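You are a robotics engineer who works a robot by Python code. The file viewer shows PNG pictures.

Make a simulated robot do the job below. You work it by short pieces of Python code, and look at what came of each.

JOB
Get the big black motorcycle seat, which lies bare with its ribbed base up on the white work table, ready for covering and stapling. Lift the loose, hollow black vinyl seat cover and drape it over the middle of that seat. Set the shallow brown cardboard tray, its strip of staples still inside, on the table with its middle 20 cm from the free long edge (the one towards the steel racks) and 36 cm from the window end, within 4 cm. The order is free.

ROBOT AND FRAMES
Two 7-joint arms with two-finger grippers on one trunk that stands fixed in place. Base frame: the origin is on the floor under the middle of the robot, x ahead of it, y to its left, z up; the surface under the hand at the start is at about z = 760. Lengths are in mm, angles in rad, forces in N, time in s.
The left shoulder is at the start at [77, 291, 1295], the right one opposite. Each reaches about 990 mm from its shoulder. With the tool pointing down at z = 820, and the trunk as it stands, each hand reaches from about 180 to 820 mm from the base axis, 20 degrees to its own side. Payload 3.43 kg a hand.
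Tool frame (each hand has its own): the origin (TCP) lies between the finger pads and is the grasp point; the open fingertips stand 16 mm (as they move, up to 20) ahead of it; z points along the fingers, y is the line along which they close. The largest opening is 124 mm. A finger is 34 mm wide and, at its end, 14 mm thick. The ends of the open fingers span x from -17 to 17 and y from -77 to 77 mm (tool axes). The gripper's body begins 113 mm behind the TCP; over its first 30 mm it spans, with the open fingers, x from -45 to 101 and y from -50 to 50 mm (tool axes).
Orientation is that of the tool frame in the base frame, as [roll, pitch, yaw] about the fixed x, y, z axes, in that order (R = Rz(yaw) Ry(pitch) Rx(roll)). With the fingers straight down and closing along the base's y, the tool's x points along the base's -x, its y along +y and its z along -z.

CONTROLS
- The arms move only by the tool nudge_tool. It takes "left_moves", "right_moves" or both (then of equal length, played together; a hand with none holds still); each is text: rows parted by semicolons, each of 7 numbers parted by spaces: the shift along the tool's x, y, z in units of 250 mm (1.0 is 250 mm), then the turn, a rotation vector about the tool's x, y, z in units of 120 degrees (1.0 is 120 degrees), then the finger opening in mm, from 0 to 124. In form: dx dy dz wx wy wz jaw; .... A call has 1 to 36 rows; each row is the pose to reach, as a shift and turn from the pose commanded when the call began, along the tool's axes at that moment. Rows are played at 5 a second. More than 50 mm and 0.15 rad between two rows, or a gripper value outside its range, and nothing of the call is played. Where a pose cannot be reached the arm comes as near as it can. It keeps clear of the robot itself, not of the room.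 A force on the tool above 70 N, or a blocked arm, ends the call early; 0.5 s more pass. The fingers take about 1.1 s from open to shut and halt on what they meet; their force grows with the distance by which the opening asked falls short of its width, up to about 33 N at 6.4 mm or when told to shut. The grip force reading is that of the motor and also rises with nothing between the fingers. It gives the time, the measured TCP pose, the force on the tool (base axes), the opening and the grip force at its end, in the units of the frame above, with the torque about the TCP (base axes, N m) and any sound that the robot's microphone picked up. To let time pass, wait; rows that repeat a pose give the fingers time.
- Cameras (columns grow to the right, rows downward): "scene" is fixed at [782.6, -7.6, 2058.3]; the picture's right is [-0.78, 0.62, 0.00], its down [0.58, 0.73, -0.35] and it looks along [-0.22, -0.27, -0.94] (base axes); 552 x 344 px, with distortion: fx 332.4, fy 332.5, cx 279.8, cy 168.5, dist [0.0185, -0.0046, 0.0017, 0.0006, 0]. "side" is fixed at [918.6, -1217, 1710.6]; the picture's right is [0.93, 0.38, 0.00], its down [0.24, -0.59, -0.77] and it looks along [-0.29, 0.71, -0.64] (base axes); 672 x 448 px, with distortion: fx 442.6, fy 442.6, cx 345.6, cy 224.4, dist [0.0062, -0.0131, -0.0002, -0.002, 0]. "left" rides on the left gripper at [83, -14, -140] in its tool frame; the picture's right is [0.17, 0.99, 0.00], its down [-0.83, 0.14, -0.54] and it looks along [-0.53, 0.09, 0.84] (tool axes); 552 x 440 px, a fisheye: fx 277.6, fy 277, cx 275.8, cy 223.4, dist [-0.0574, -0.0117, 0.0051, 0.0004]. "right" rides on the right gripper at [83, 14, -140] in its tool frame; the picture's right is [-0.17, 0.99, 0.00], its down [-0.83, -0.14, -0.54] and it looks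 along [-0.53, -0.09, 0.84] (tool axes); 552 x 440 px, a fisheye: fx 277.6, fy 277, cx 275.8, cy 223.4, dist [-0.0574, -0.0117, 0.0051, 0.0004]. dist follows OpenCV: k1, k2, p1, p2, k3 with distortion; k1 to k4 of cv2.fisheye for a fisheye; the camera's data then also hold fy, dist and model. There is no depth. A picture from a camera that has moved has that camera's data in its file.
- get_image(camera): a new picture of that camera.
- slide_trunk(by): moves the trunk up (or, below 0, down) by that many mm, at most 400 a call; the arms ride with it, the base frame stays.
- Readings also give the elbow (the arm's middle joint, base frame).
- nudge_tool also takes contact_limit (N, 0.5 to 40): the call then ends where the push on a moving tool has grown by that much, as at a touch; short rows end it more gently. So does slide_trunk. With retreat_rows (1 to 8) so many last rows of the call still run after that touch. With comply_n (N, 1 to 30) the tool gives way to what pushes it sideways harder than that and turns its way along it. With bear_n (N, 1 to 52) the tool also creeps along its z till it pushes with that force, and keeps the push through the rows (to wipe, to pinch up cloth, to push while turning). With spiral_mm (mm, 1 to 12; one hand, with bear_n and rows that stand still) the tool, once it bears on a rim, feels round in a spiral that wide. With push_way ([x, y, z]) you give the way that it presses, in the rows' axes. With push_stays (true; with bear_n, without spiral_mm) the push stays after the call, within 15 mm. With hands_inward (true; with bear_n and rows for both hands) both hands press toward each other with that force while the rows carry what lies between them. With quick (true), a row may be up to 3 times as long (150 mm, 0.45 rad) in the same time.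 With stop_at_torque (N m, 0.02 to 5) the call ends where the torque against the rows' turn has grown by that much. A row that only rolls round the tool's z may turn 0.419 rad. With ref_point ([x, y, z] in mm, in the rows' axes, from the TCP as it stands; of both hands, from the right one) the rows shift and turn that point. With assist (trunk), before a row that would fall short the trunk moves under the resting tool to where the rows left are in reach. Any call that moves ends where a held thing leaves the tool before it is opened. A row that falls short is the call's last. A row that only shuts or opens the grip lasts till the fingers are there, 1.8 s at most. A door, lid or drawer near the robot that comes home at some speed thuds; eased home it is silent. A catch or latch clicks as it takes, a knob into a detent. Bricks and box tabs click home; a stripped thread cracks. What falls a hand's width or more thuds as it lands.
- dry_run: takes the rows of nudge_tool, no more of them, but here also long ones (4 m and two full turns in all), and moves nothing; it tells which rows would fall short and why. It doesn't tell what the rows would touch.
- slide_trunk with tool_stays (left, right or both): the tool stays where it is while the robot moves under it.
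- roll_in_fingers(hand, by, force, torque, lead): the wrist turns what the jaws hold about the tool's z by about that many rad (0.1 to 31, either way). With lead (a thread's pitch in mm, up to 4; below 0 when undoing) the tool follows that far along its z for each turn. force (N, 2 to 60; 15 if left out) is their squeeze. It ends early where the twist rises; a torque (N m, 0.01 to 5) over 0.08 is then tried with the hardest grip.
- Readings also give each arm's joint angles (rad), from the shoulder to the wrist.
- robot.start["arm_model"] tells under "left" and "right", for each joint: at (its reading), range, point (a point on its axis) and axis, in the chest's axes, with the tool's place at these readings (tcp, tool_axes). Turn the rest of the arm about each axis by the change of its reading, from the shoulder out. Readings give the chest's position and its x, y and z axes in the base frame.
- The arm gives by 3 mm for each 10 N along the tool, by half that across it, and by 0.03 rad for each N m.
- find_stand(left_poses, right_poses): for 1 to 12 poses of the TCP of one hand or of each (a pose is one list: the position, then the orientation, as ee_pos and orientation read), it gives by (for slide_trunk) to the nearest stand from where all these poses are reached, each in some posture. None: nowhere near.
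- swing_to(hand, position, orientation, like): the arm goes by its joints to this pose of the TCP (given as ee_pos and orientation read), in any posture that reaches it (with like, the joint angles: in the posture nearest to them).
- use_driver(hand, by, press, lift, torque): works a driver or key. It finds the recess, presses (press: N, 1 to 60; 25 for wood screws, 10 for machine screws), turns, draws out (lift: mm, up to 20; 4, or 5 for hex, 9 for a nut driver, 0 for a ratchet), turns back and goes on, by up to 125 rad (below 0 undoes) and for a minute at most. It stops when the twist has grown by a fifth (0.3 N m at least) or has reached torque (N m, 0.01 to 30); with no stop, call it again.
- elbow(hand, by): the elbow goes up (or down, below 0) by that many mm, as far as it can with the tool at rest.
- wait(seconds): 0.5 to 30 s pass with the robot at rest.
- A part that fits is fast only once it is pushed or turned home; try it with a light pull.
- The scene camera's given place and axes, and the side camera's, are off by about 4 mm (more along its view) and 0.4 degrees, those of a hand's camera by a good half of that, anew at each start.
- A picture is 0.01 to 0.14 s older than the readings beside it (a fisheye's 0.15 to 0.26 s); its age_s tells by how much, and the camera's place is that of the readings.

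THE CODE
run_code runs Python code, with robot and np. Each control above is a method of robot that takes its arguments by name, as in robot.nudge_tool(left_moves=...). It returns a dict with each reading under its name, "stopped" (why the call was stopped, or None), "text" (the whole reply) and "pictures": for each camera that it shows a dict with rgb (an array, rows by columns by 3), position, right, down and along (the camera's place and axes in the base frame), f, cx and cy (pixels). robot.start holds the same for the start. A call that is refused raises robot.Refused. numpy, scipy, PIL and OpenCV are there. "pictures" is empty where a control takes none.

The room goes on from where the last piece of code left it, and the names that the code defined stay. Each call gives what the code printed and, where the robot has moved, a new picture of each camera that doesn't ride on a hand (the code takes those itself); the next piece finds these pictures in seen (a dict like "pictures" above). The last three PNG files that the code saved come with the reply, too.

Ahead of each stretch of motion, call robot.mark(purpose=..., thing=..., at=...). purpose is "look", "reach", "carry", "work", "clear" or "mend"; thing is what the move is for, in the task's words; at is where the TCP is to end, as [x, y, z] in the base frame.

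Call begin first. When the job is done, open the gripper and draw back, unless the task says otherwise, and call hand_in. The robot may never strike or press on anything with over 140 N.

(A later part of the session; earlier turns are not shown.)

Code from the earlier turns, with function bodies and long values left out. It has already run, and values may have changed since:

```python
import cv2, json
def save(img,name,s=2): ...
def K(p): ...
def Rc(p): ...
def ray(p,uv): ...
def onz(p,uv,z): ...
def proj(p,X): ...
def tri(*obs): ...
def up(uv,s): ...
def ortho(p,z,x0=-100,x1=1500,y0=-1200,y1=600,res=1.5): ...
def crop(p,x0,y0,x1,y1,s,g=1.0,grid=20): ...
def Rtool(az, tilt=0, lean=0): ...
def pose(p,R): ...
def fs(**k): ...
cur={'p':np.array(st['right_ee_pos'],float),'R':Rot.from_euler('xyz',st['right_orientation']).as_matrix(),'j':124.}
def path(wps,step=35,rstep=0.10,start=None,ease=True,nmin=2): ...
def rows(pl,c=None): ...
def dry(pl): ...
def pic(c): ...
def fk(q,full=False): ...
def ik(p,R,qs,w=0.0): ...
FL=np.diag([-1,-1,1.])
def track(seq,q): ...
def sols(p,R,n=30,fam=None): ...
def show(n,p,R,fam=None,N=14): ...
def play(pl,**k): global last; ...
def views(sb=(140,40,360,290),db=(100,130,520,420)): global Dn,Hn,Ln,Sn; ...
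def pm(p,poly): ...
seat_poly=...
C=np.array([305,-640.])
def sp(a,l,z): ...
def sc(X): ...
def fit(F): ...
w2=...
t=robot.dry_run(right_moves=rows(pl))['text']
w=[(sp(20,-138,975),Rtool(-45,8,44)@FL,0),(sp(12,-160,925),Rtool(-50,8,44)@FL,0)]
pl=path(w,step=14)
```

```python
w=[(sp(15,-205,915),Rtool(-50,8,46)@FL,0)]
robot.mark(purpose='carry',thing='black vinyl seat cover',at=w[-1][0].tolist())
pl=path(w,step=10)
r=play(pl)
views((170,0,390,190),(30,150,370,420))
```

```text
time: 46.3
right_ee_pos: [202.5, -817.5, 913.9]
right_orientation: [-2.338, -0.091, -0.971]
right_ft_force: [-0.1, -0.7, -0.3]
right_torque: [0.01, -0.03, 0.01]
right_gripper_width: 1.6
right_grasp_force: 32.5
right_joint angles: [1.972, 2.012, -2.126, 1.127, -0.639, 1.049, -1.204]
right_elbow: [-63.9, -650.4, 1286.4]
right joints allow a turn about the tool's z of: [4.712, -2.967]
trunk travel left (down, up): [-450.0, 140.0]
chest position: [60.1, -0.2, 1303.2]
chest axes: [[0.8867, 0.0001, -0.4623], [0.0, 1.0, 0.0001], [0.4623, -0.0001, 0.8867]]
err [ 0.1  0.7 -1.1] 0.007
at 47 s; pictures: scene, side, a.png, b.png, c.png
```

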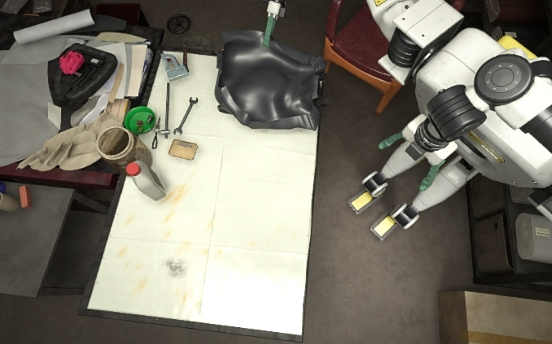

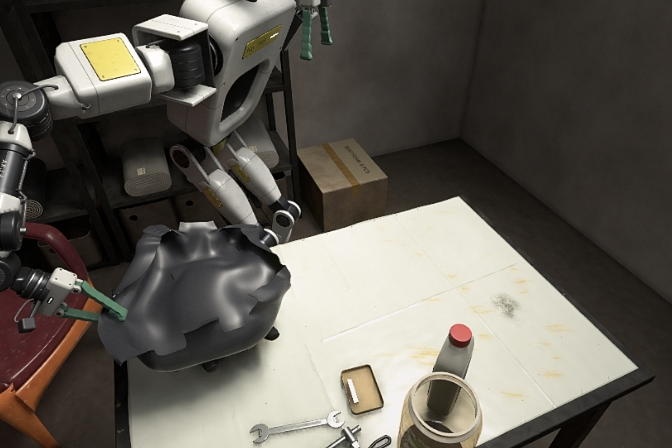

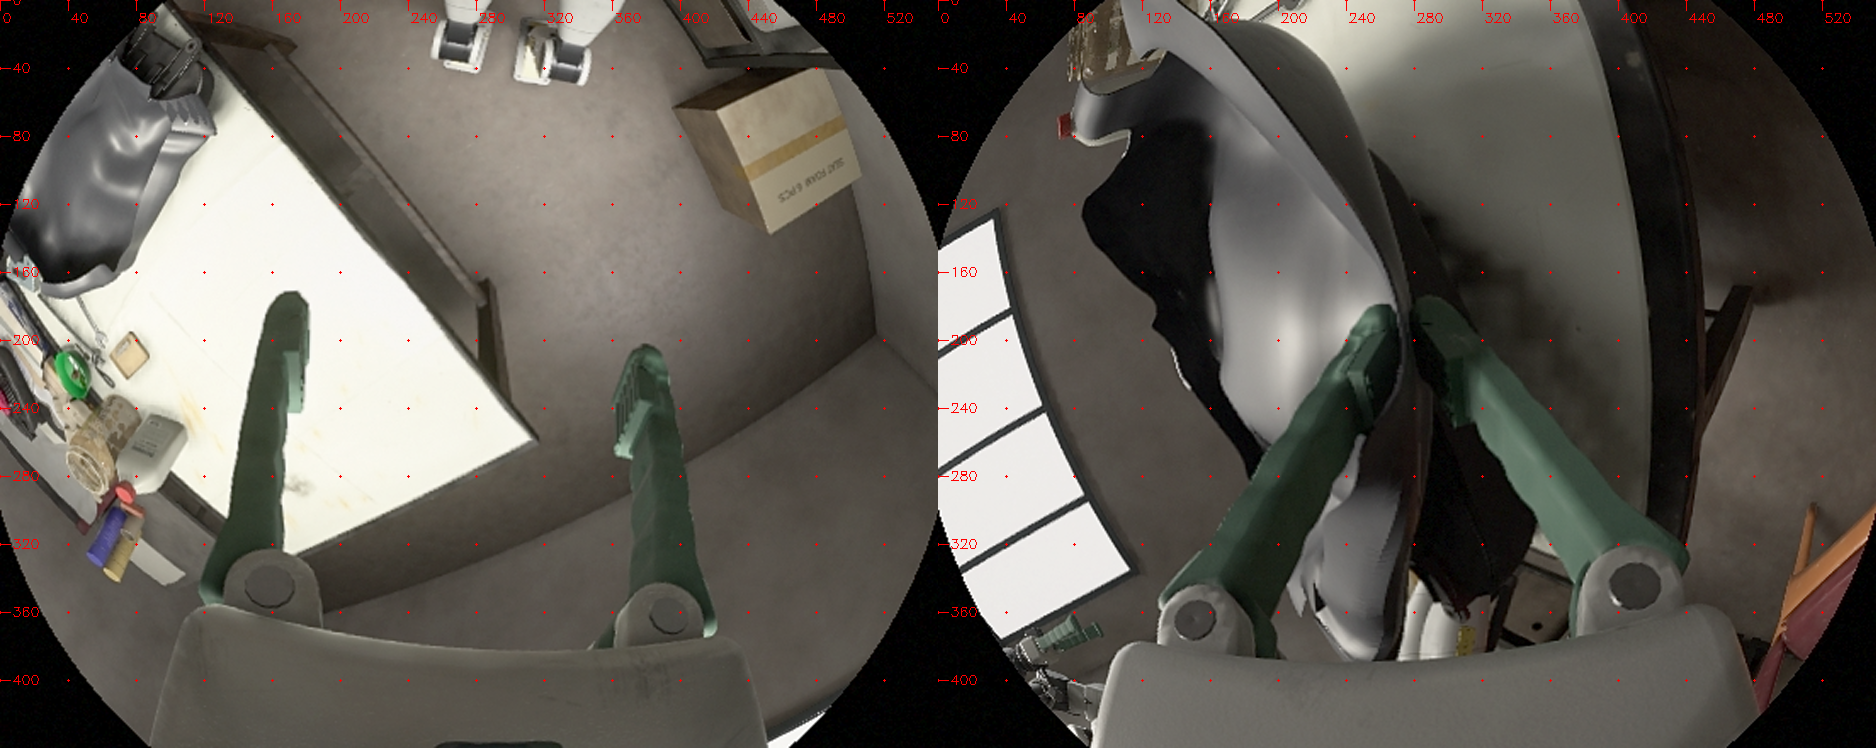

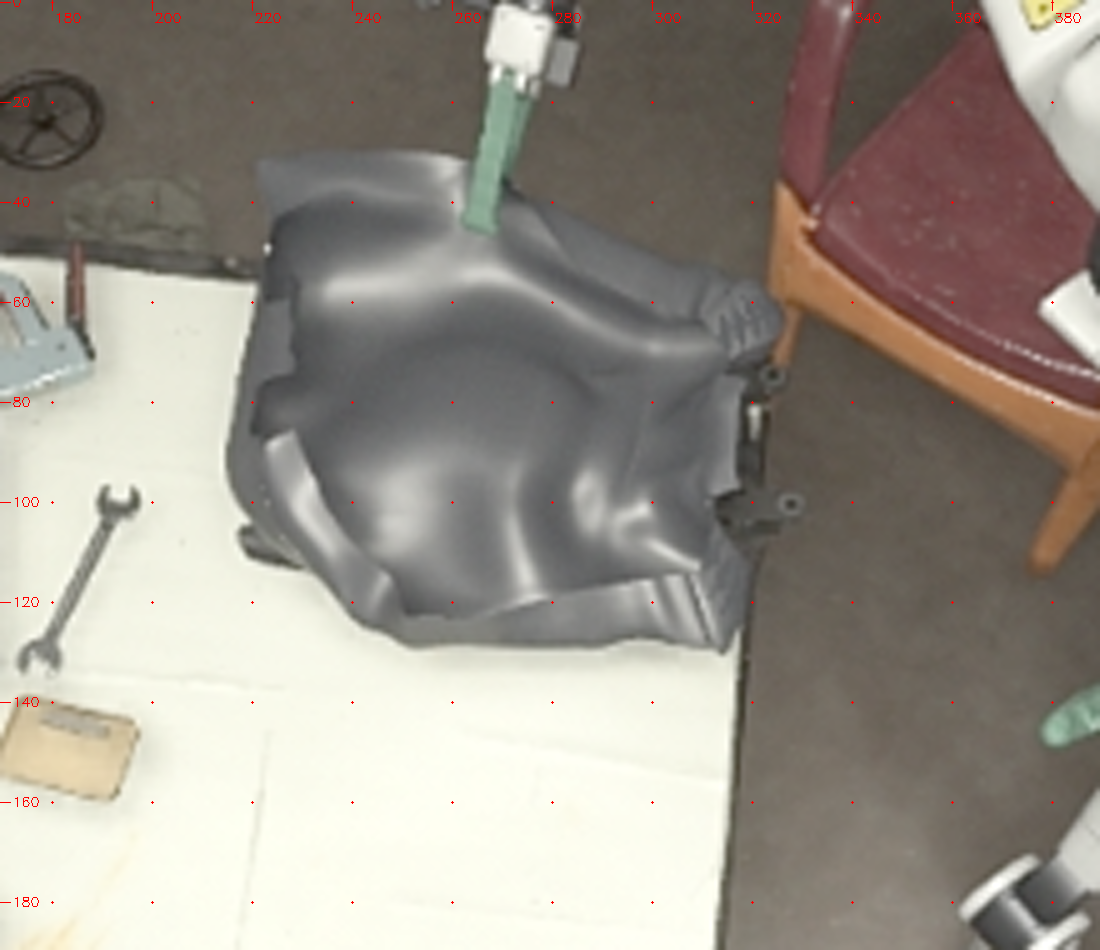

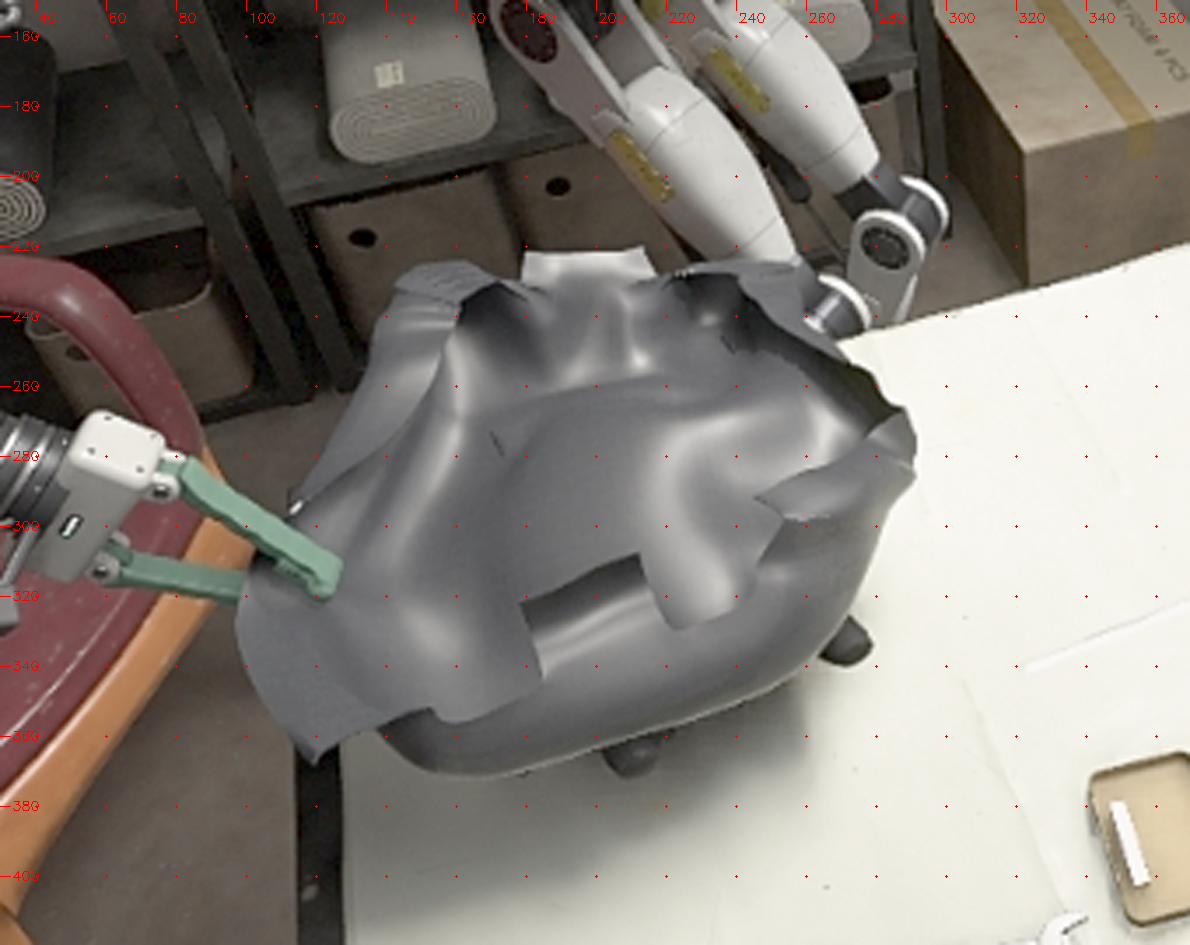

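```python
fit({'lfl':((222,88),(254,298)),'tabR':((228,59),(178,322)),'tabL':((229,74),(212,308)),'lear_in':((309,114),(240,229)),'rear_in':((315,67),(160,238)),'rfl':((221,32),(120,368)),'ntabR':((319,75),(179,222)),'ntabL':((317,98),(213,220.5)),'lear':((314,130),(259,226))})
save(np.hstack([crop(Sn,160,130,205,168,20,1,5),np.pad(crop(Dn,330,355,395,425,10,1,10),((0,60),(0,0),(0,0)))]),'a.png',1)
im=ortho(Sn,900,0,650,-1000,-350,0.9);im2=ortho(Dn,900,0,650,-1000,-350,0.9)
for i in (im,im2):
    T=lambda x,y:(int((-350-y)/0.9),int((650-x)/0.9))
    cv2.polylines(i,[np.array([T(*p) for p in seat_poly],np.int32)],True,(255,255,0),1);cv2.circle(i,T(*C),5,(255,0,0),-1)
save(np.hstack([im,im2]),'b.png',1)
```

```text
lfl [ 503.1 -709.2  987.7] [2.5, 2.5] [203.  54. 988.] rest 198 123
tabR [ 396.9 -816.3  977.5] [10.5, 10.5] [175. -94. 978.] rest 237 -31
tabL [ 435.1 -757.4  973.9] [9.0, 9.0] [174. -24. 974.] rest 238 37
lear_in [ 285.7 -449.5  908.6] [0.3, 0.3] [-123.  147.  909.] rest -214 105
rear_in [ 137.9 -589.5  938.4] [2.5, 2.5] [-167.  -52.  938.] rest -198 -76
rfl [ 349.9 -941.6  972.3] [0.4, 0.4] [ 206. -225.  972.] rest 218 -149
ntabR [ 164.6 -538.1  962.6] [1.9, 1.9] [-173.    6.  963.] rest -213 -38
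ntabL [ 224.2 -474.9  937.4] [3.9, 3.9] [-160.   91.  937.] rest -218 45
lear [ 307.1 -391.8  882.8] [1.4, 1.4] [-138.  207.  883.] rest -233 167
yaw -16.41660875619436 centre [ 13.86003219 -13.1355501 ]
at 47 s; pictures: a.png, b.png
```

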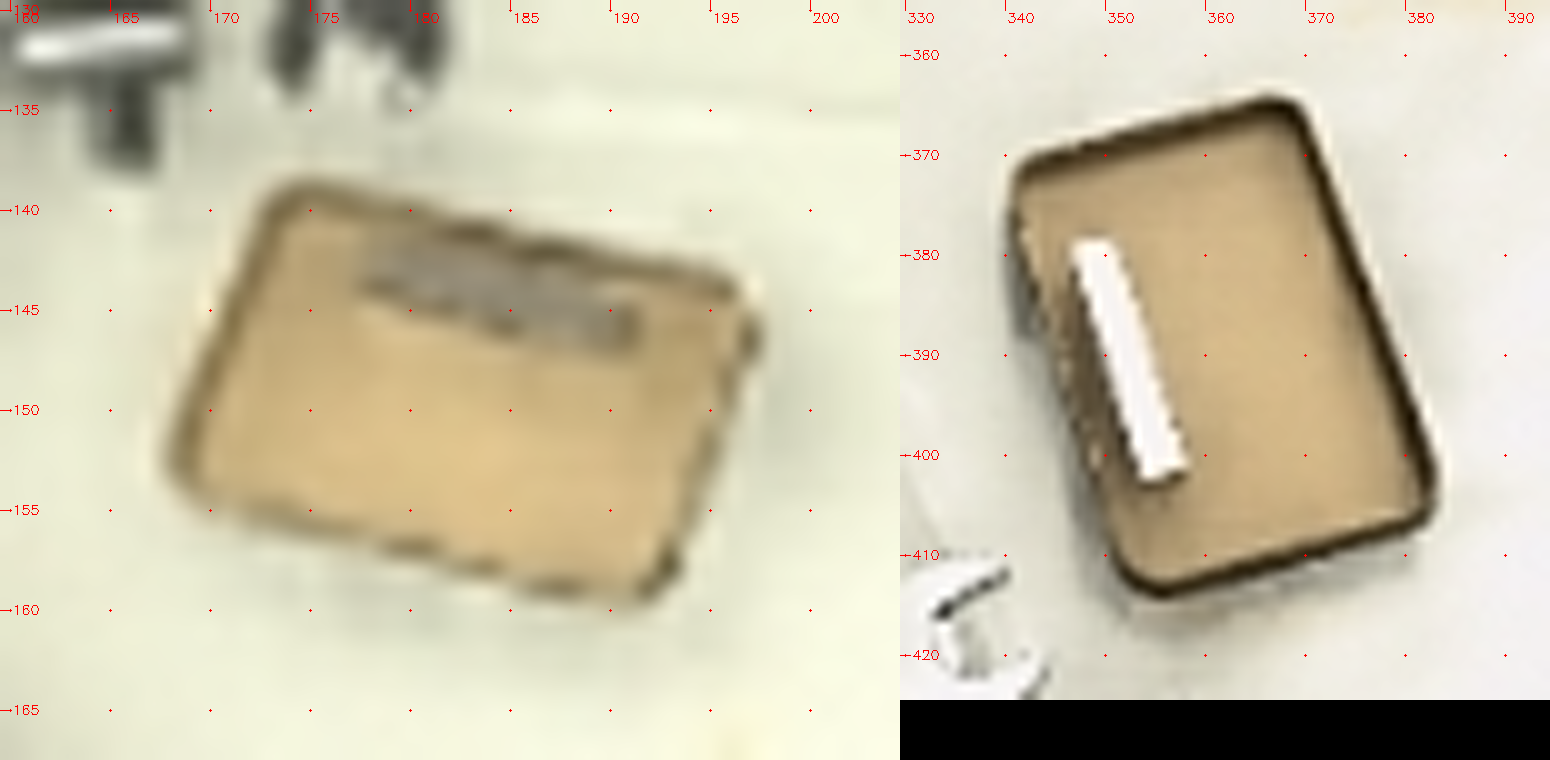

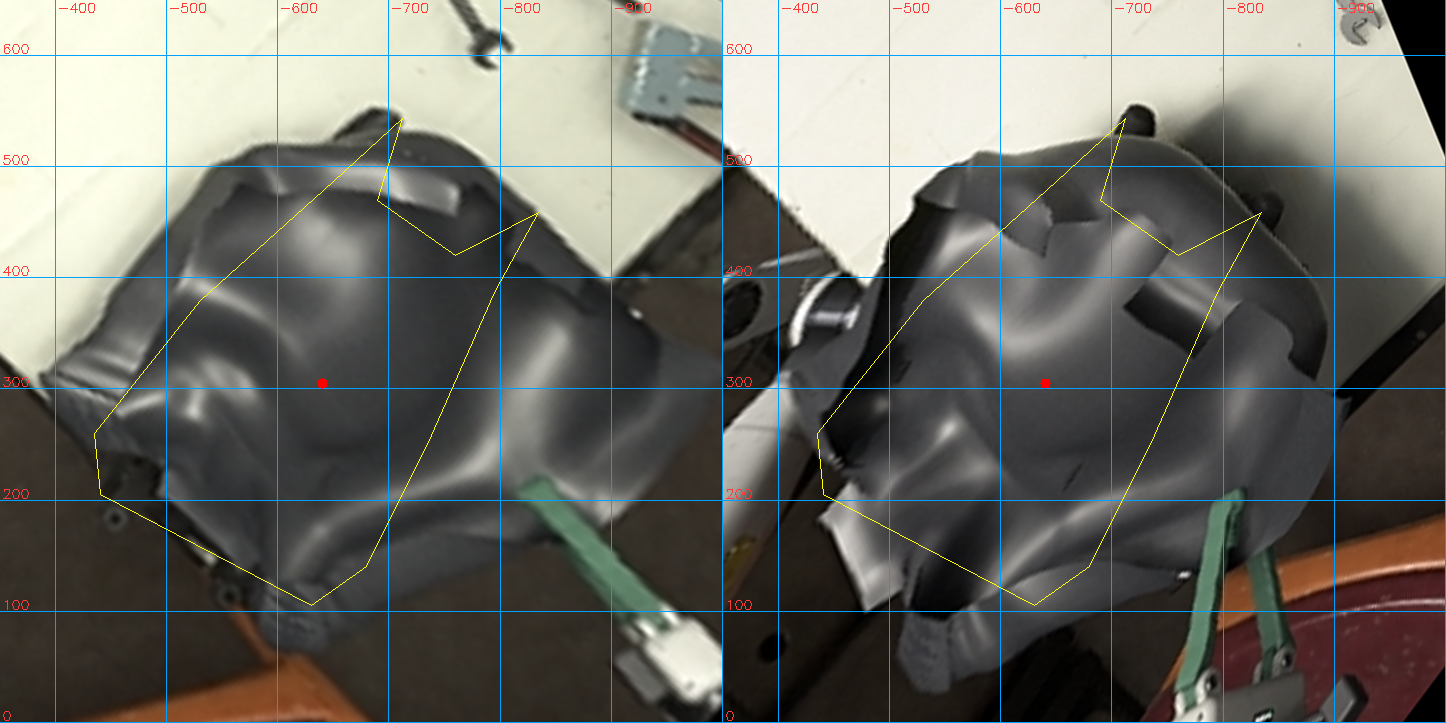

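```python
p0=cur['p'].copy();R0_=cur['R'].copy()
back=p0-R0_[:,2]*115
s0=dict(p=p0,R=R0_,j=50.)
pl=[(p0,R0_,50.)]+path([(back,R0_,80.)],step=20,start=s0)
t=robot.dry_run(right_moves=rows(pl))['text'];print(t,back)
if t.startswith('every'):
    robot.mark(purpose='clear',thing='black vinyl seat cover',at=back.tolist())
    r=play(pl)
    views((170,0,390,190),(0,150,370,420))
```

```text
every row is in reach [ 129.3736404  -858.55105614  994.10827034]
time: 51.5
right_ee_pos: [128.4, -859.6, 994.8]
right_orientation: [-2.33, -0.099, -0.977]
right_ft_force: [-0.3, 0.2, 0.7]
right_torque: [0.0, 0.01, 0.02]
right_gripper_width: 78.7
right_grasp_force: 0.0
right_joint angles: [1.682, 2.037, -1.986, 0.958, -0.625, 1.342, -1.251]
right_elbow: [-64.7, -646.3, 1335.3]
right joints allow a turn about the tool's z of: [5.061, -3.142]
trunk travel left (down, up): [-450.0, 140.0]
chest position: [60.0, -0.2, 1303.2]
chest axes: [[0.8868, 0.0, -0.4622], [0.0, 1.0, 0.0], [0.4622, 0.0, 0.8868]]
err [-1.  -1.   0.7] 0.005
at 52 s; pictures: scene, side, a.png, b.png, c.png
```

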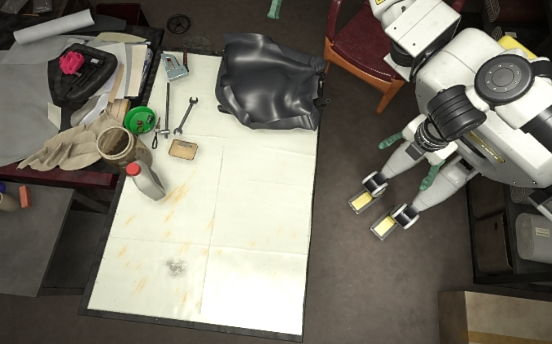

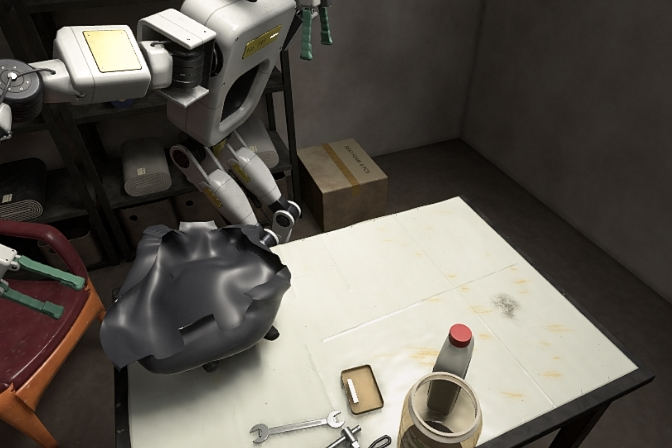

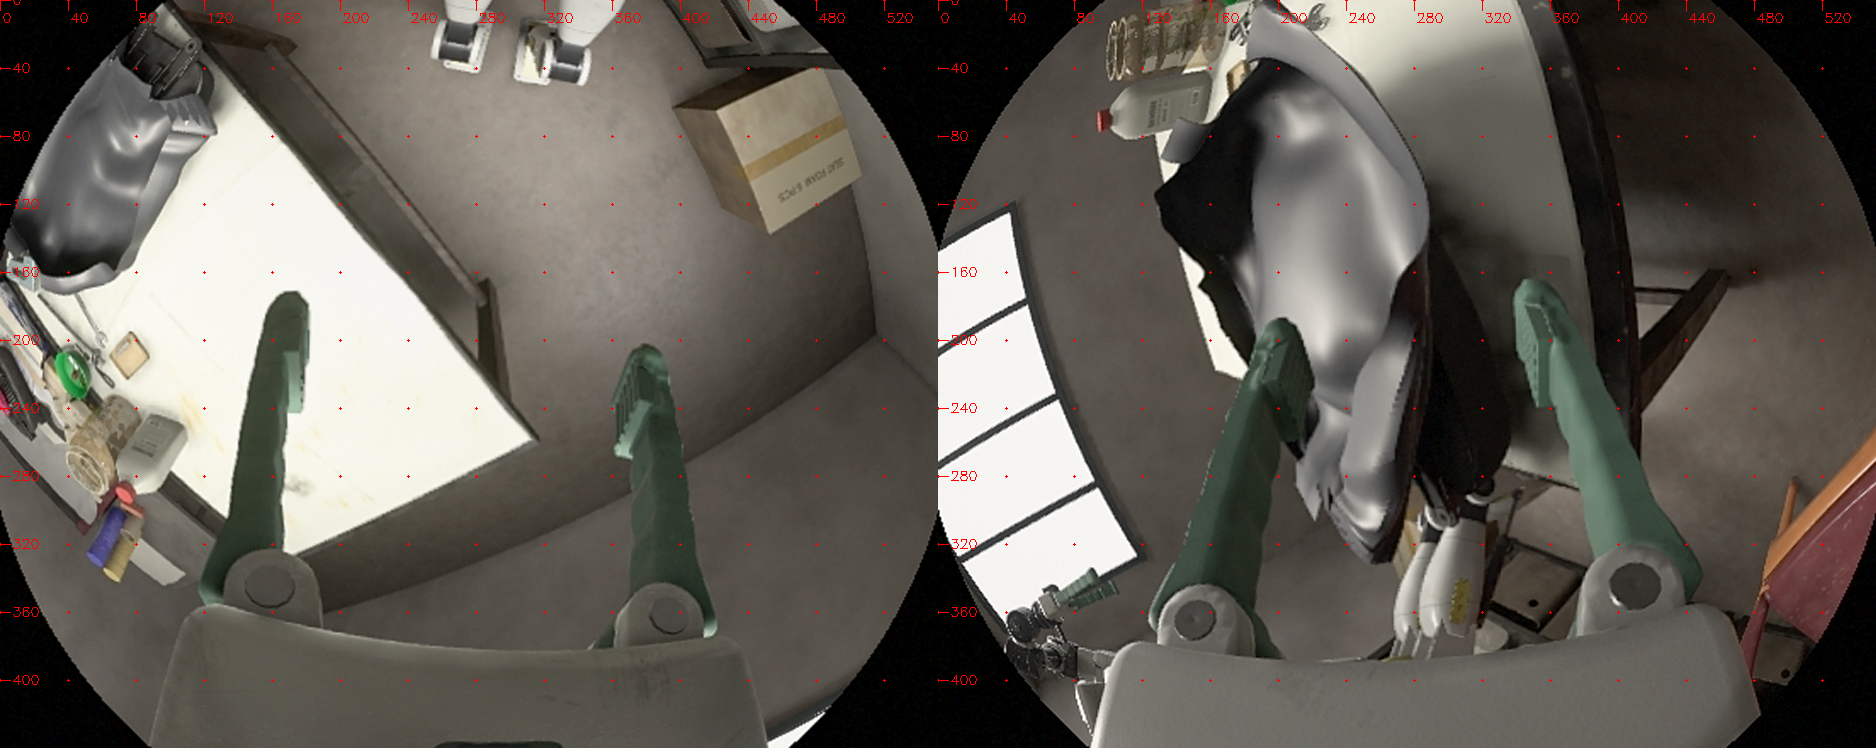

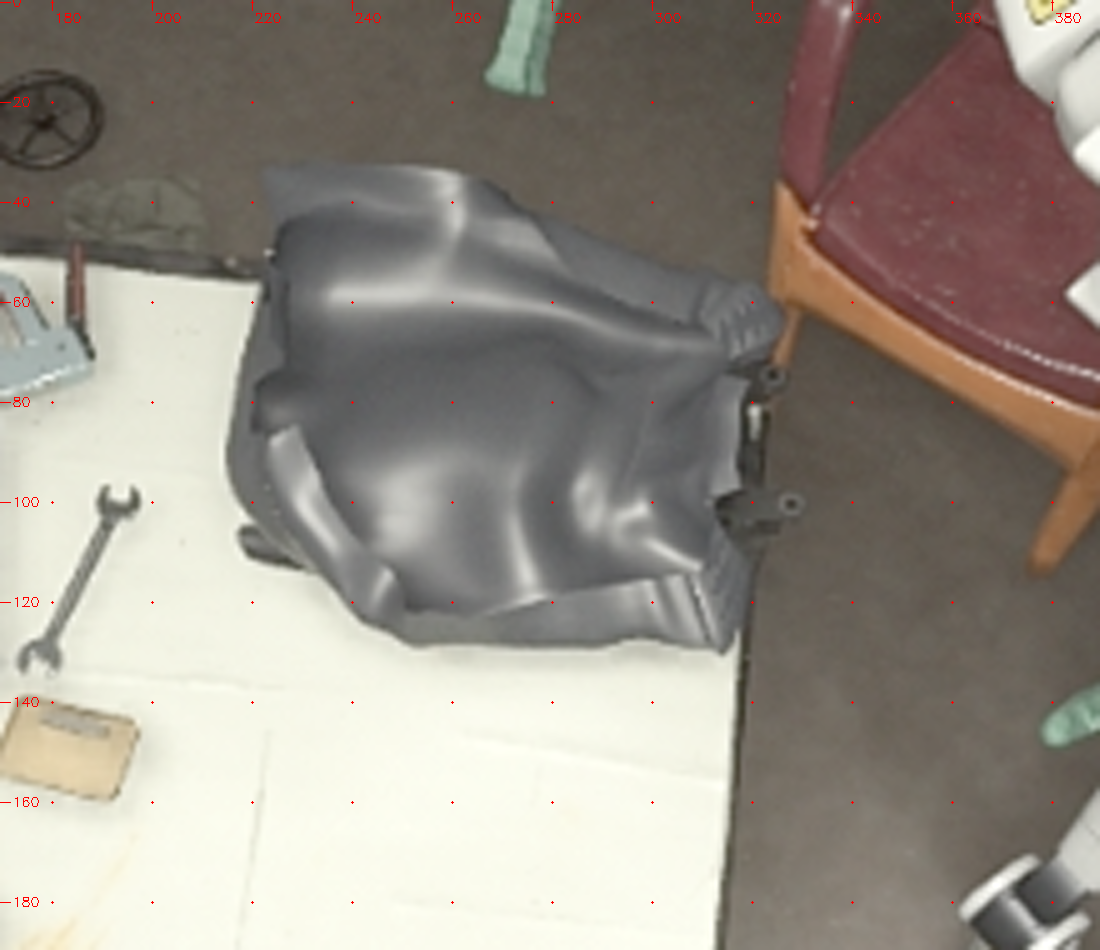

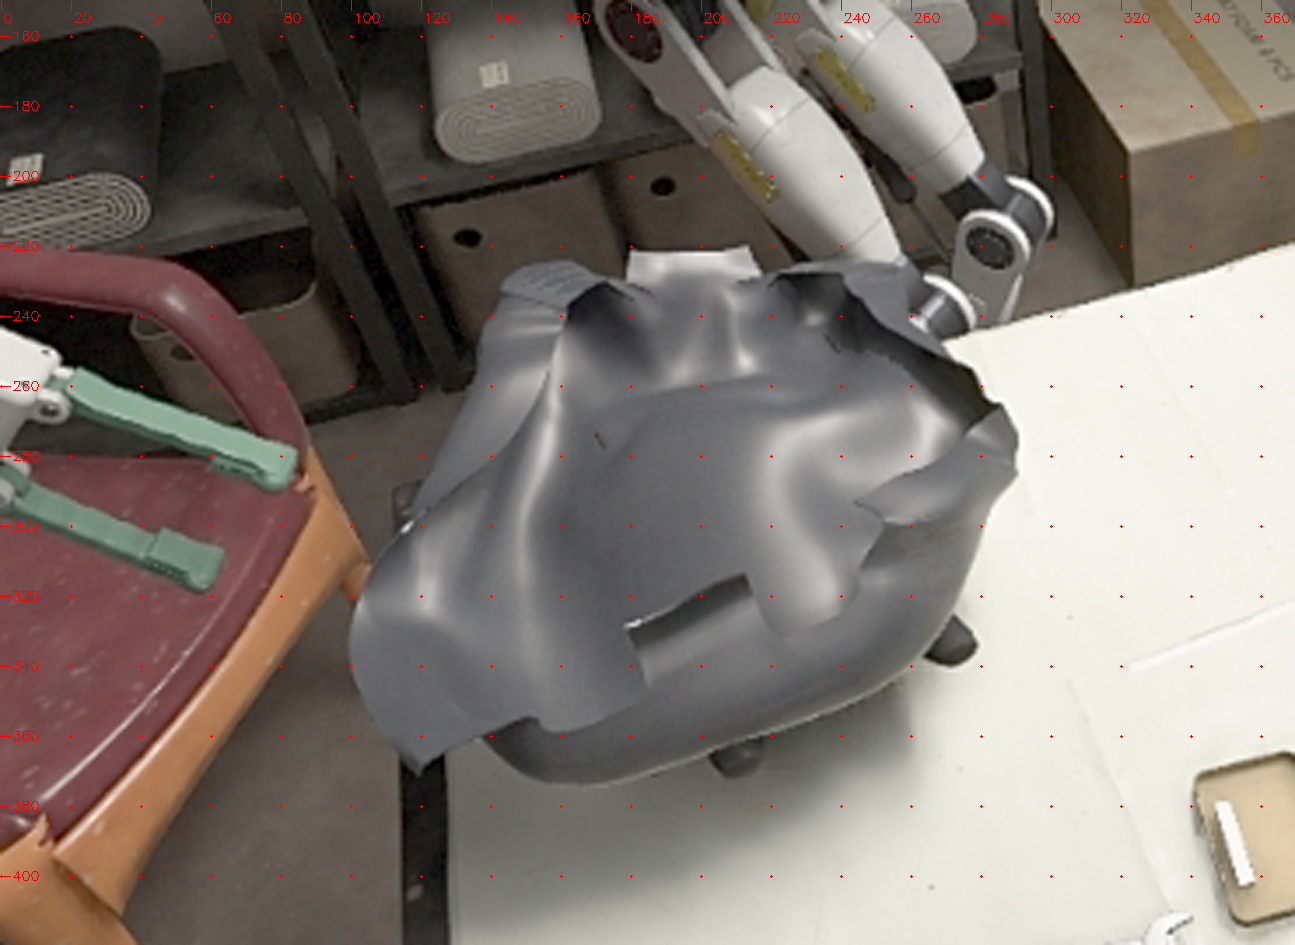

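```python
cs=[tri((Sn,a),(Dn,b)) for a,b in (((173,138.2),(352,414)),((198,143.2),(339.5,370.5)),((192.7,160.3),(369,363)),((167,154.4),(384.5,405)))]
for c in cs: print(c)
T4=np.array([c[0] for c in cs]);tc=T4.mean(0);d=(T4[0]+T4[3]-T4[1]-T4[2])/2;print(tc,np.linalg.norm(d),np.degrees(np.arctan2(d[1],d[0])),np.linalg.norm((T4[0]+T4[1]-T4[2]-T4[3])/2))
rim=np.array([(503,-709,990),(520,-640,975),(500,-570,950),(430,-510,910),(307,-392,883),(530,-720,930),(543,-712,888),(450,-780,980),(400,-830,980),(350,-940,972)],float)
def segd(a,b,P_):
    t=np.clip((P_-a)@(b-a)/((b-a)@(b-a)),0,1);return np.linalg.norm(a+t[:,None]*(b-a)-P_,axis=1).min()
def clear(q):
    p,R,J=fk(q,True);return [round(segd(a,b,rim)) for a,b in ((J[1],J[3]),(J[3],J[4]),(J[4],J[5]),(J[5],p))]
for tilt in (30,35,40,45):
    for q3 in (-0.5,-1.2,-1.8):
        q,e=ik(np.array([tc[0],tc[1],782.]),Rtool(-51,tilt)@FL,np.array([1.1-q3*0.25,0.65,q3,0.6,-0.4,-0.6,-2.5-q3]))
        print(tilt,q.round(2),round(e,4),fk(q,True)[2][3].round(),clear(q))
qn=np.array(last['right_joint angles'])
Rt=Rtool(-51,36)@FL;gt=np.array([tc[0],tc[1],784.])
pt=gt+np.array([-25,20,130.])
w=[((170,-850,1075),Rtool(-50,10,42)@FL,85),((330,-790,1120),Rtool(-50,16,32)@FL,92),((560,-710,1100),Rtool(-50,27,14)@FL,100),((680,-680,1010),Rtool(-51,34,3)@FL,102),(pt,Rt,102)]
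pl=path(w,step=34);dry(pl);dry(path(w+[(gt,Rt,102)],step=34))
q=qn
for p_,R_,j_ in path(w+[(gt,Rt,102)],step=34):
    q,e=ik(p_,R_,q);print(p_.round(),q.round(2),round(e,3),clear(q))
```

```text
(array([ 754.3, -768.2,  781. ]), [3.5, 3.5])
(array([ 686.4, -681.9,  782.5]), [1.5, 1.5])
(array([ 744.6, -633.4,  777.2]), [3.3, 3.3])
(array([ 813.3, -721.1,  779.2]), [3.7, 3.7])
[ 749.65  -701.15   779.975] 110.60719913278707 -51.866049003495284 75.7060268406684
30 [ 1.46  0.53 -0.38  0.29 -0.35 -0.79 -2.04] 0.0 [ 374. -476. 1129.] [229, 103, 107, 157]
30 [ 1.52  0.52 -0.5   0.18 -0.4  -0.7  -1.96] 0.0002 [ 386. -470. 1147.] [244, 111, 113, 157]
30 [ 1.53  0.52 -0.51  0.16 -0.4  -0.69 -1.96] 0.0003 [ 388. -468. 1149.] [246, 112, 114, 157]
35 [ 1.33  0.58 -0.46  0.53 -0.35 -0.82 -1.89] 0.0 [ 344. -492. 1099.] [209, 89, 94, 149]
35 [ 1.53  0.61 -1.06  0.37 -0.6  -0.54 -1.36] 0.0 [ 372. -489. 1142.] [240, 118, 123, 149]
35 [ 1.64  0.53 -1.62  0.22 -0.67 -0.2  -0.95] 0.0002 [ 396. -458. 1154.] [252, 146, 144, 149]
40 [ 1.25  0.61 -0.5   0.66 -0.26 -0.83 -1.86] 0.0 [ 323. -499. 1081.] [201, 72, 88, 144]
40 [ 1.46  0.68 -1.11  0.57 -0.53 -0.61 -1.26] 0.0 [ 349. -511. 1130.] [234, 105, 110, 144]
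40 [ 1.65  0.65 -1.72  0.53 -0.61 -0.35 -0.78] 0.0 [ 375. -499. 1161.] [256, 132, 134, 144]
45 [ 1.19  0.62 -0.55  0.74 -0.14 -0.82 -1.86] 0.0 [ 309. -501. 1068.] [199, 54, 73, 141]
45 [ 1.42  0.71 -1.16  0.69 -0.42 -0.68 -1.23] 0.0 [ 334. -522. 1121.] [232, 90, 100, 141]
45 [ 1.63  0.69 -1.75  0.65 -0.53 -0.47 -0.74] 0.0 [ 364. -512. 1159.] [256, 117, 126, 141]
25 every row is in reach
29 every row is in reach
[ 133. -858. 1006.] [ 1.63  2.05 -1.92  1.   -0.64  1.32 -1.24] 0.0 [482, 450, 425, 235]
[ 141. -857. 1030.] [ 1.56  2.09 -1.81  1.06 -0.67  1.28 -1.22] 0.0 [482, 462, 430, 232]
[ 157. -853. 1061.] [ 1.5   2.14 -1.68  1.14 -0.71  1.22 -1.18] 0.0 [482, 476, 436, 230]
[ 176. -848. 1079.] [ 1.47  2.17 -1.58  1.22 -0.74  1.15 -1.14] 0.0 [482, 483, 434, 224]
[ 201. -840. 1092.] [ 1.47  2.2  -1.49  1.31 -0.76  1.05 -1.08] 0.0 [482, 485, 428, 216]
[ 231. -829. 1103.] [ 1.48  2.21 -1.41  1.41 -0.78  0.94 -1.01] 0.0 [482, 486, 420, 209]
[ 264. -816. 1112.] [ 1.48  2.21 -1.32  1.5  -0.8   0.82 -0.92] 0.0 [482, 485, 412, 190]
[ 298. -802. 1118.] [ 1.47  2.19 -1.25  1.58 -0.81  0.71 -0.84] 0.0 [482, 482, 406, 174]
[ 330. -790. 1120.] [ 1.46  2.15 -1.18  1.64 -0.83  0.61 -0.77] 0.0 [482, 472, 399, 161]
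[ 362. -778. 1120.] [ 1.43  2.11 -1.1   1.69 -0.85  0.5  -0.71] 0.0 [482, 462, 386, 154]
[ 394. -767. 1118.] [ 1.39  2.06 -1.01  1.72 -0.88  0.4  -0.65] 0.0 [482, 453, 375, 150]
[ 427. -755. 1116.] [ 1.33  1.99 -0.91  1.74 -0.94  0.29 -0.6 ] 0.0 [482, 446, 368, 141]
[ 459. -743. 1114.] [ 1.27  1.9  -0.77  1.74 -1.03  0.17 -0.57] 0.0 [482, 441, 364, 135]
[ 491. -732. 1110.] [ 1.22  1.77 -0.61  1.72 -1.17  0.03 -0.56] 0.0 [481, 436, 357, 123]
[ 522. -721. 1106.] [ 1.29  1.59 -0.51  1.67 -1.38 -0.15 -0.58] 0.0 [469, 422, 343, 118]
[ 552. -712. 1101.] [ 1.76  1.48 -0.94  1.62 -1.45 -0.27 -0.57] 0.0 [436, 408, 333, 122]
[ 581. -704. 1094.] [ 1.93  1.39 -1.14  1.57 -1.45 -0.34 -0.54] 0.0 [421, 393, 323, 130]
[ 610. -695. 1078.] [ 1.92  1.3  -1.17  1.51 -1.44 -0.43 -0.53] 0.0 [404, 372, 309, 139]
[ 638. -687. 1056.] [ 1.9   1.21 -1.21  1.44 -1.41 -0.51 -0.54] 0.0 [390, 349, 291, 150]
[ 663. -682. 1031.] [ 1.88  1.13 -1.25  1.36 -1.36 -0.58 -0.56] 0.0 [377, 327, 270, 157]
[ 683. -680. 1006.] [ 1.86  1.07 -1.28  1.28 -1.29 -0.62 -0.6 ] 0.0 [361, 307, 251, 162]
[ 700. -680.  978.] [ 1.83  1.01 -1.31  1.19 -1.21 -0.64 -0.66] 0.0 [346, 281, 231, 164]
[ 714. -681.  946.] [ 1.79  0.96 -1.35  1.11 -1.11 -0.64 -0.71] 0.0 [333, 254, 211, 165]
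[ 725. -681.  914.] [ 1.76  0.91 -1.38  1.02 -1.02 -0.63 -0.76] 0.0 [321, 227, 192, 163]
[ 733. -683.  882.] [ 1.72  0.86 -1.4   0.92 -0.93 -0.59 -0.81] 0.0 [306, 202, 176, 161]
[ 741. -688.  850.] [ 1.68  0.8  -1.43  0.8  -0.84 -0.54 -0.87] 0.0 [288, 177, 163, 157]
[ 746. -694.  817.] [ 1.65  0.73 -1.45  0.64 -0.75 -0.47 -0.93] 0.0 [269, 154, 150, 153]
[ 749. -699.  795.] [ 1.62  0.66 -1.45  0.49 -0.69 -0.41 -0.99] 0.0 [257, 140, 142, 149]
[ 750. -701.  784.] [ 1.61  0.61 -1.45  0.38 -0.66 -0.36 -1.04] 0.0 [251, 134, 137, 148]
at 52 s; pictures: scene, side
```

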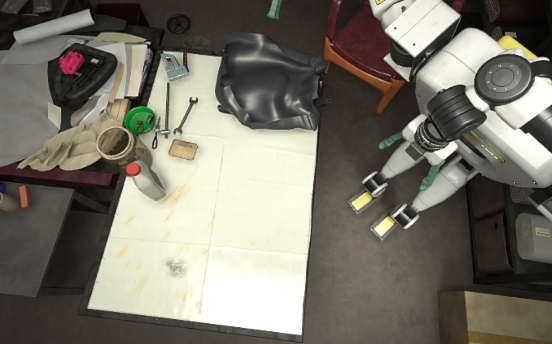

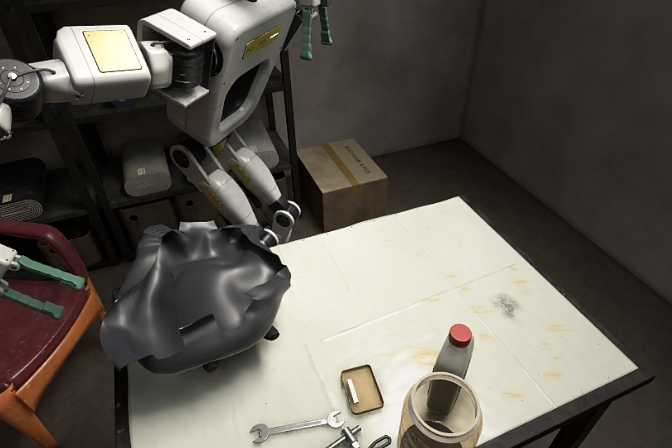

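```python
Rt=Rtool(-52,40)@FL
pt=gt+np.array([-28,30,95.])
w=[((175,-850,1075),Rtool(-48,8,43)@FL,85),((330,-790,1115),Rtool(-44,10,35)@FL,92),((560,-705,1095),Rtool(-42,16,22)@FL,100),((680,-665,1000),Rtool(-47,30,7)@FL,102),(pt,Rt,102)]
pl=path(w,step=34)
t=robot.dry_run(right_moves=rows(path(w+[(gt,Rt,102)],step=34)))['text'];print(t)
if t.startswith('every'):
    robot.mark(purpose='reach',thing='brown cardboard tray',at=gt.tolist())
    r=play(pl)
    print(clear(np.array(r['right_joint angles'])))
    views((100,0,340,220),(100,150,500,448))
    save(crop(Hn,0,0,552,440,2.5,0.9,20),'a.png',1)
```

```text
right hand would fall short: row 28, 29 (row 28: joint 1, 2 at its end (1 is at the shoulder); short by 23.0 mm and 0.0 rad; another posture of the arm reaches the last pose; with assist the robot looks for a place from which the rows are in reach)
at 52 s; pictures: scene, side
```

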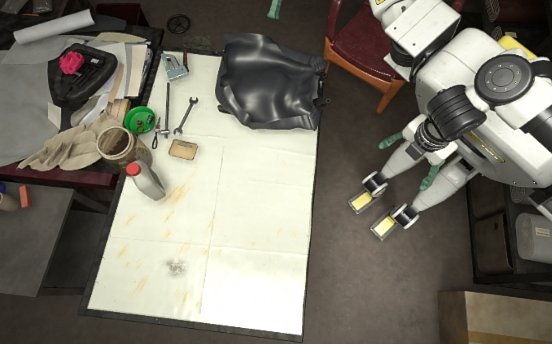

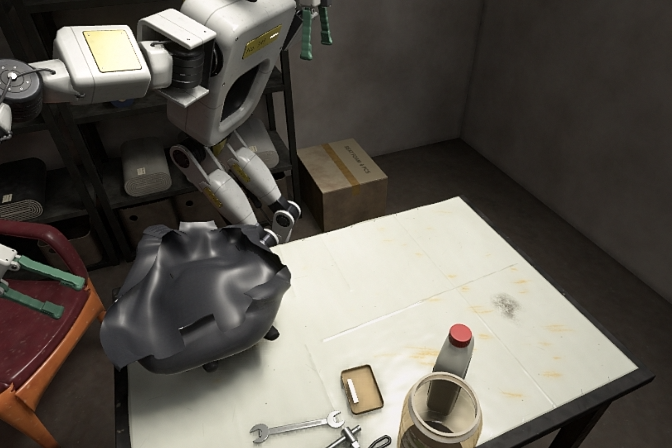

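```python
rim2=np.vstack([rim,[(300,-920,955),(240,-880,945),(170,-830,940),(140,-700,935),(420,-800,985),(470,-740,985)]])
for tgt,Rr in (((680,-665,1020),Rtool(-50,30,5)),((660,-660,1060),Rtool(-48,28,10)),((700,-665,960),Rtool(-52,36,0)),((640,-670,1090),Rtool(-45,24,15))):
    ql,e=ik(np.array(tgt,float),Rr@FL,np.array([2.15,1.05,-1.7,1.3,-1.1,-0.5,-0.6]))
    o=[]
    for t in np.linspace(0,1,9):
        p_,R_=fk(qn+(ql-qn)*t);tips=np.array([p_+R_@[sx*17,sy*55,20] for sx in(-1,1) for sy in(-1,1)])
        o.append((*p_.round().astype(int).tolist(),int(tips[:,2].min()),int(np.linalg.norm(tips[:,None]-rim2[None],axis=2).min())))
    print(tgt,ql.round(2),round(e,4));print('  ',o)
```

```text
(680, -665, 1020) [ 2.14  1.08 -1.68  1.31 -1.23 -0.38 -0.5 ] 0.0
   [(128, -860, 995, 939, 75), (207, -853, 948, 895, 51), (285, -838, 914, 865, 77), (359, -815, 894, 848, 81), (430, -790, 888, 847, 75), (497, -762, 897, 860, 9), (561, -732, 922, 888, 48), (623, -701, 963, 931, 47), (680, -665, 1020, 989, 124)]
(660, -660, 1060) [ 2.21  1.18 -1.63  1.41 -1.28 -0.3  -0.51] 0.0
   [(128, -860, 995, 939, 75), (208, -849, 953, 900, 45), (286, -829, 924, 874, 70), (360, -804, 910, 863, 63), (429, -776, 910, 867, 58), (493, -747, 925, 884, 20), (553, -718, 955, 916, 29), (609, -690, 999, 963, 49), (660, -660, 1060, 1025, 121)]
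(700, -665, 960) [ 2.03  0.97 -1.74  1.23 -1.13 -0.53 -0.46] 0.0
   [(128, -860, 995, 939, 75), (205, -858, 940, 889, 46), (281, -847, 898, 851, 93), (354, -830, 870, 828, 107), (426, -807, 856, 818, 97), (497, -780, 857, 824, 48), (567, -748, 875, 845, 71), (635, -711, 909, 882, 51), (700, -665, 960, 933, 122)]
(640, -670, 1090) [ 2.26  1.26 -1.59  1.4  -1.31 -0.15 -0.62] 0.0
   [(128, -860, 995, 939, 75), (208, -849, 960, 906, 40), (285, -830, 938, 887, 65), (359, -805, 930, 881, 39), (427, -777, 936, 889, 37), (489, -749, 955, 910, 37), (545, -721, 987, 944, 33), (596, -695, 1032, 991, 53), (640, -670, 1090, 1051, 116)]
at 52 s; pictures: none, as the robot has not moved
```

```python
test=[(gt,Rt,102),(np.array([720,-600,700.]),Rt,102),(np.array([711,-224,784.]),Rtool(-40,40)@FL,102)]
def mk(t1,t2,t3,l2,l3,az=-50,z=1115):
    return [((175,-850,1075),Rtool(az,t1,42)@FL,85),((330,-790,z),Rtool(az,t2,l2)@FL,92),((560,-715,z-15),Rtool(az,t3,l3)@FL,100),((680,-672,1005),Rtool(-51,(t3+40)/2,l3/4)@FL,102),(pt,Rt,102)]
for a in ((10,16,27,32,14),(12,22,34,32,14),(14,26,40,34,16),(14,26,40,38,24),(16,32,46,38,24),(12,22,34,38,24,-55),(12,22,34,26,10,-42)):
    pl=path(mk(*a),step=34)
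    print(a,len(pl),robot.dry_run(right_moves=rows(pl+test))['text'][:170])
```

```text
(10, 16, 27, 32, 14) 26 every row is in reach
(12, 22, 34, 32, 14) 26 every row is in reach
(14, 26, 40, 34, 16) 26 every row is in reach
(14, 26, 40, 38, 24) 26 every row is in reach
(16, 32, 46, 38, 24) 26 every row is in reach
(12, 22, 34, 38, 24, -55) 26 every row is in reach
(12, 22, 34, 26, 10, -42) 26 every row is in reach
at 52 s; pictures: scene, side
```

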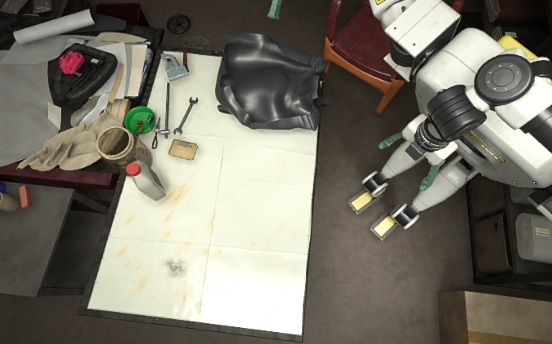

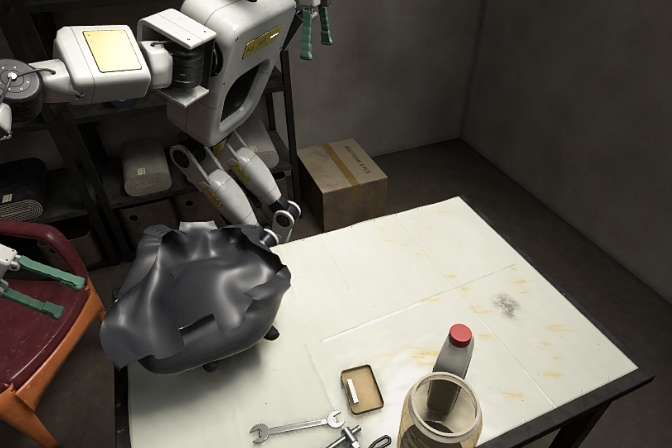

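```python
pl=path(mk(12,22,34,32,14),step=34)
robot.mark(purpose='reach',thing='brown cardboard tray',at=gt.tolist())
r=play(pl)
print(clear(np.array(r['right_joint angles'])))
views((100,0,340,220),(100,150,500,448))
save(crop(Hn,0,0,552,440,2.5,0.9,20),'a.png',1)
```

```text
time: 57.2
right_ee_pos: [723.2, -671.4, 880.3]
right_orientation: [-3.141, -0.697, -0.907]
right_ft_force: [-0.1, 0.4, 0.2]
right_torque: [0.0, -0.02, 0.01]
right_gripper_width: 100.7
right_grasp_force: 0.0
right_joint angles: [1.609, 0.901, -1.272, 1.068, -0.906, -0.764, -0.792]
right_elbow: [320.3, -573.4, 1194.1]
right joints allow a turn about the tool's z of: [6.283, -2.793]
trunk travel left (down, up): [-450.0, 140.0]
chest position: [59.1, 0.7, 1305.4]
chest axes: [[0.8875, 0.0, -0.4608], [0.0, 1.0, 0.0], [0.4608, 0.0, 0.8875]]
err [ 1.6 -0.3  1.3] 0.002
[301, 186, 167, 149]
at 57 s; pictures: scene, side, b.png, c.png, a.png
```

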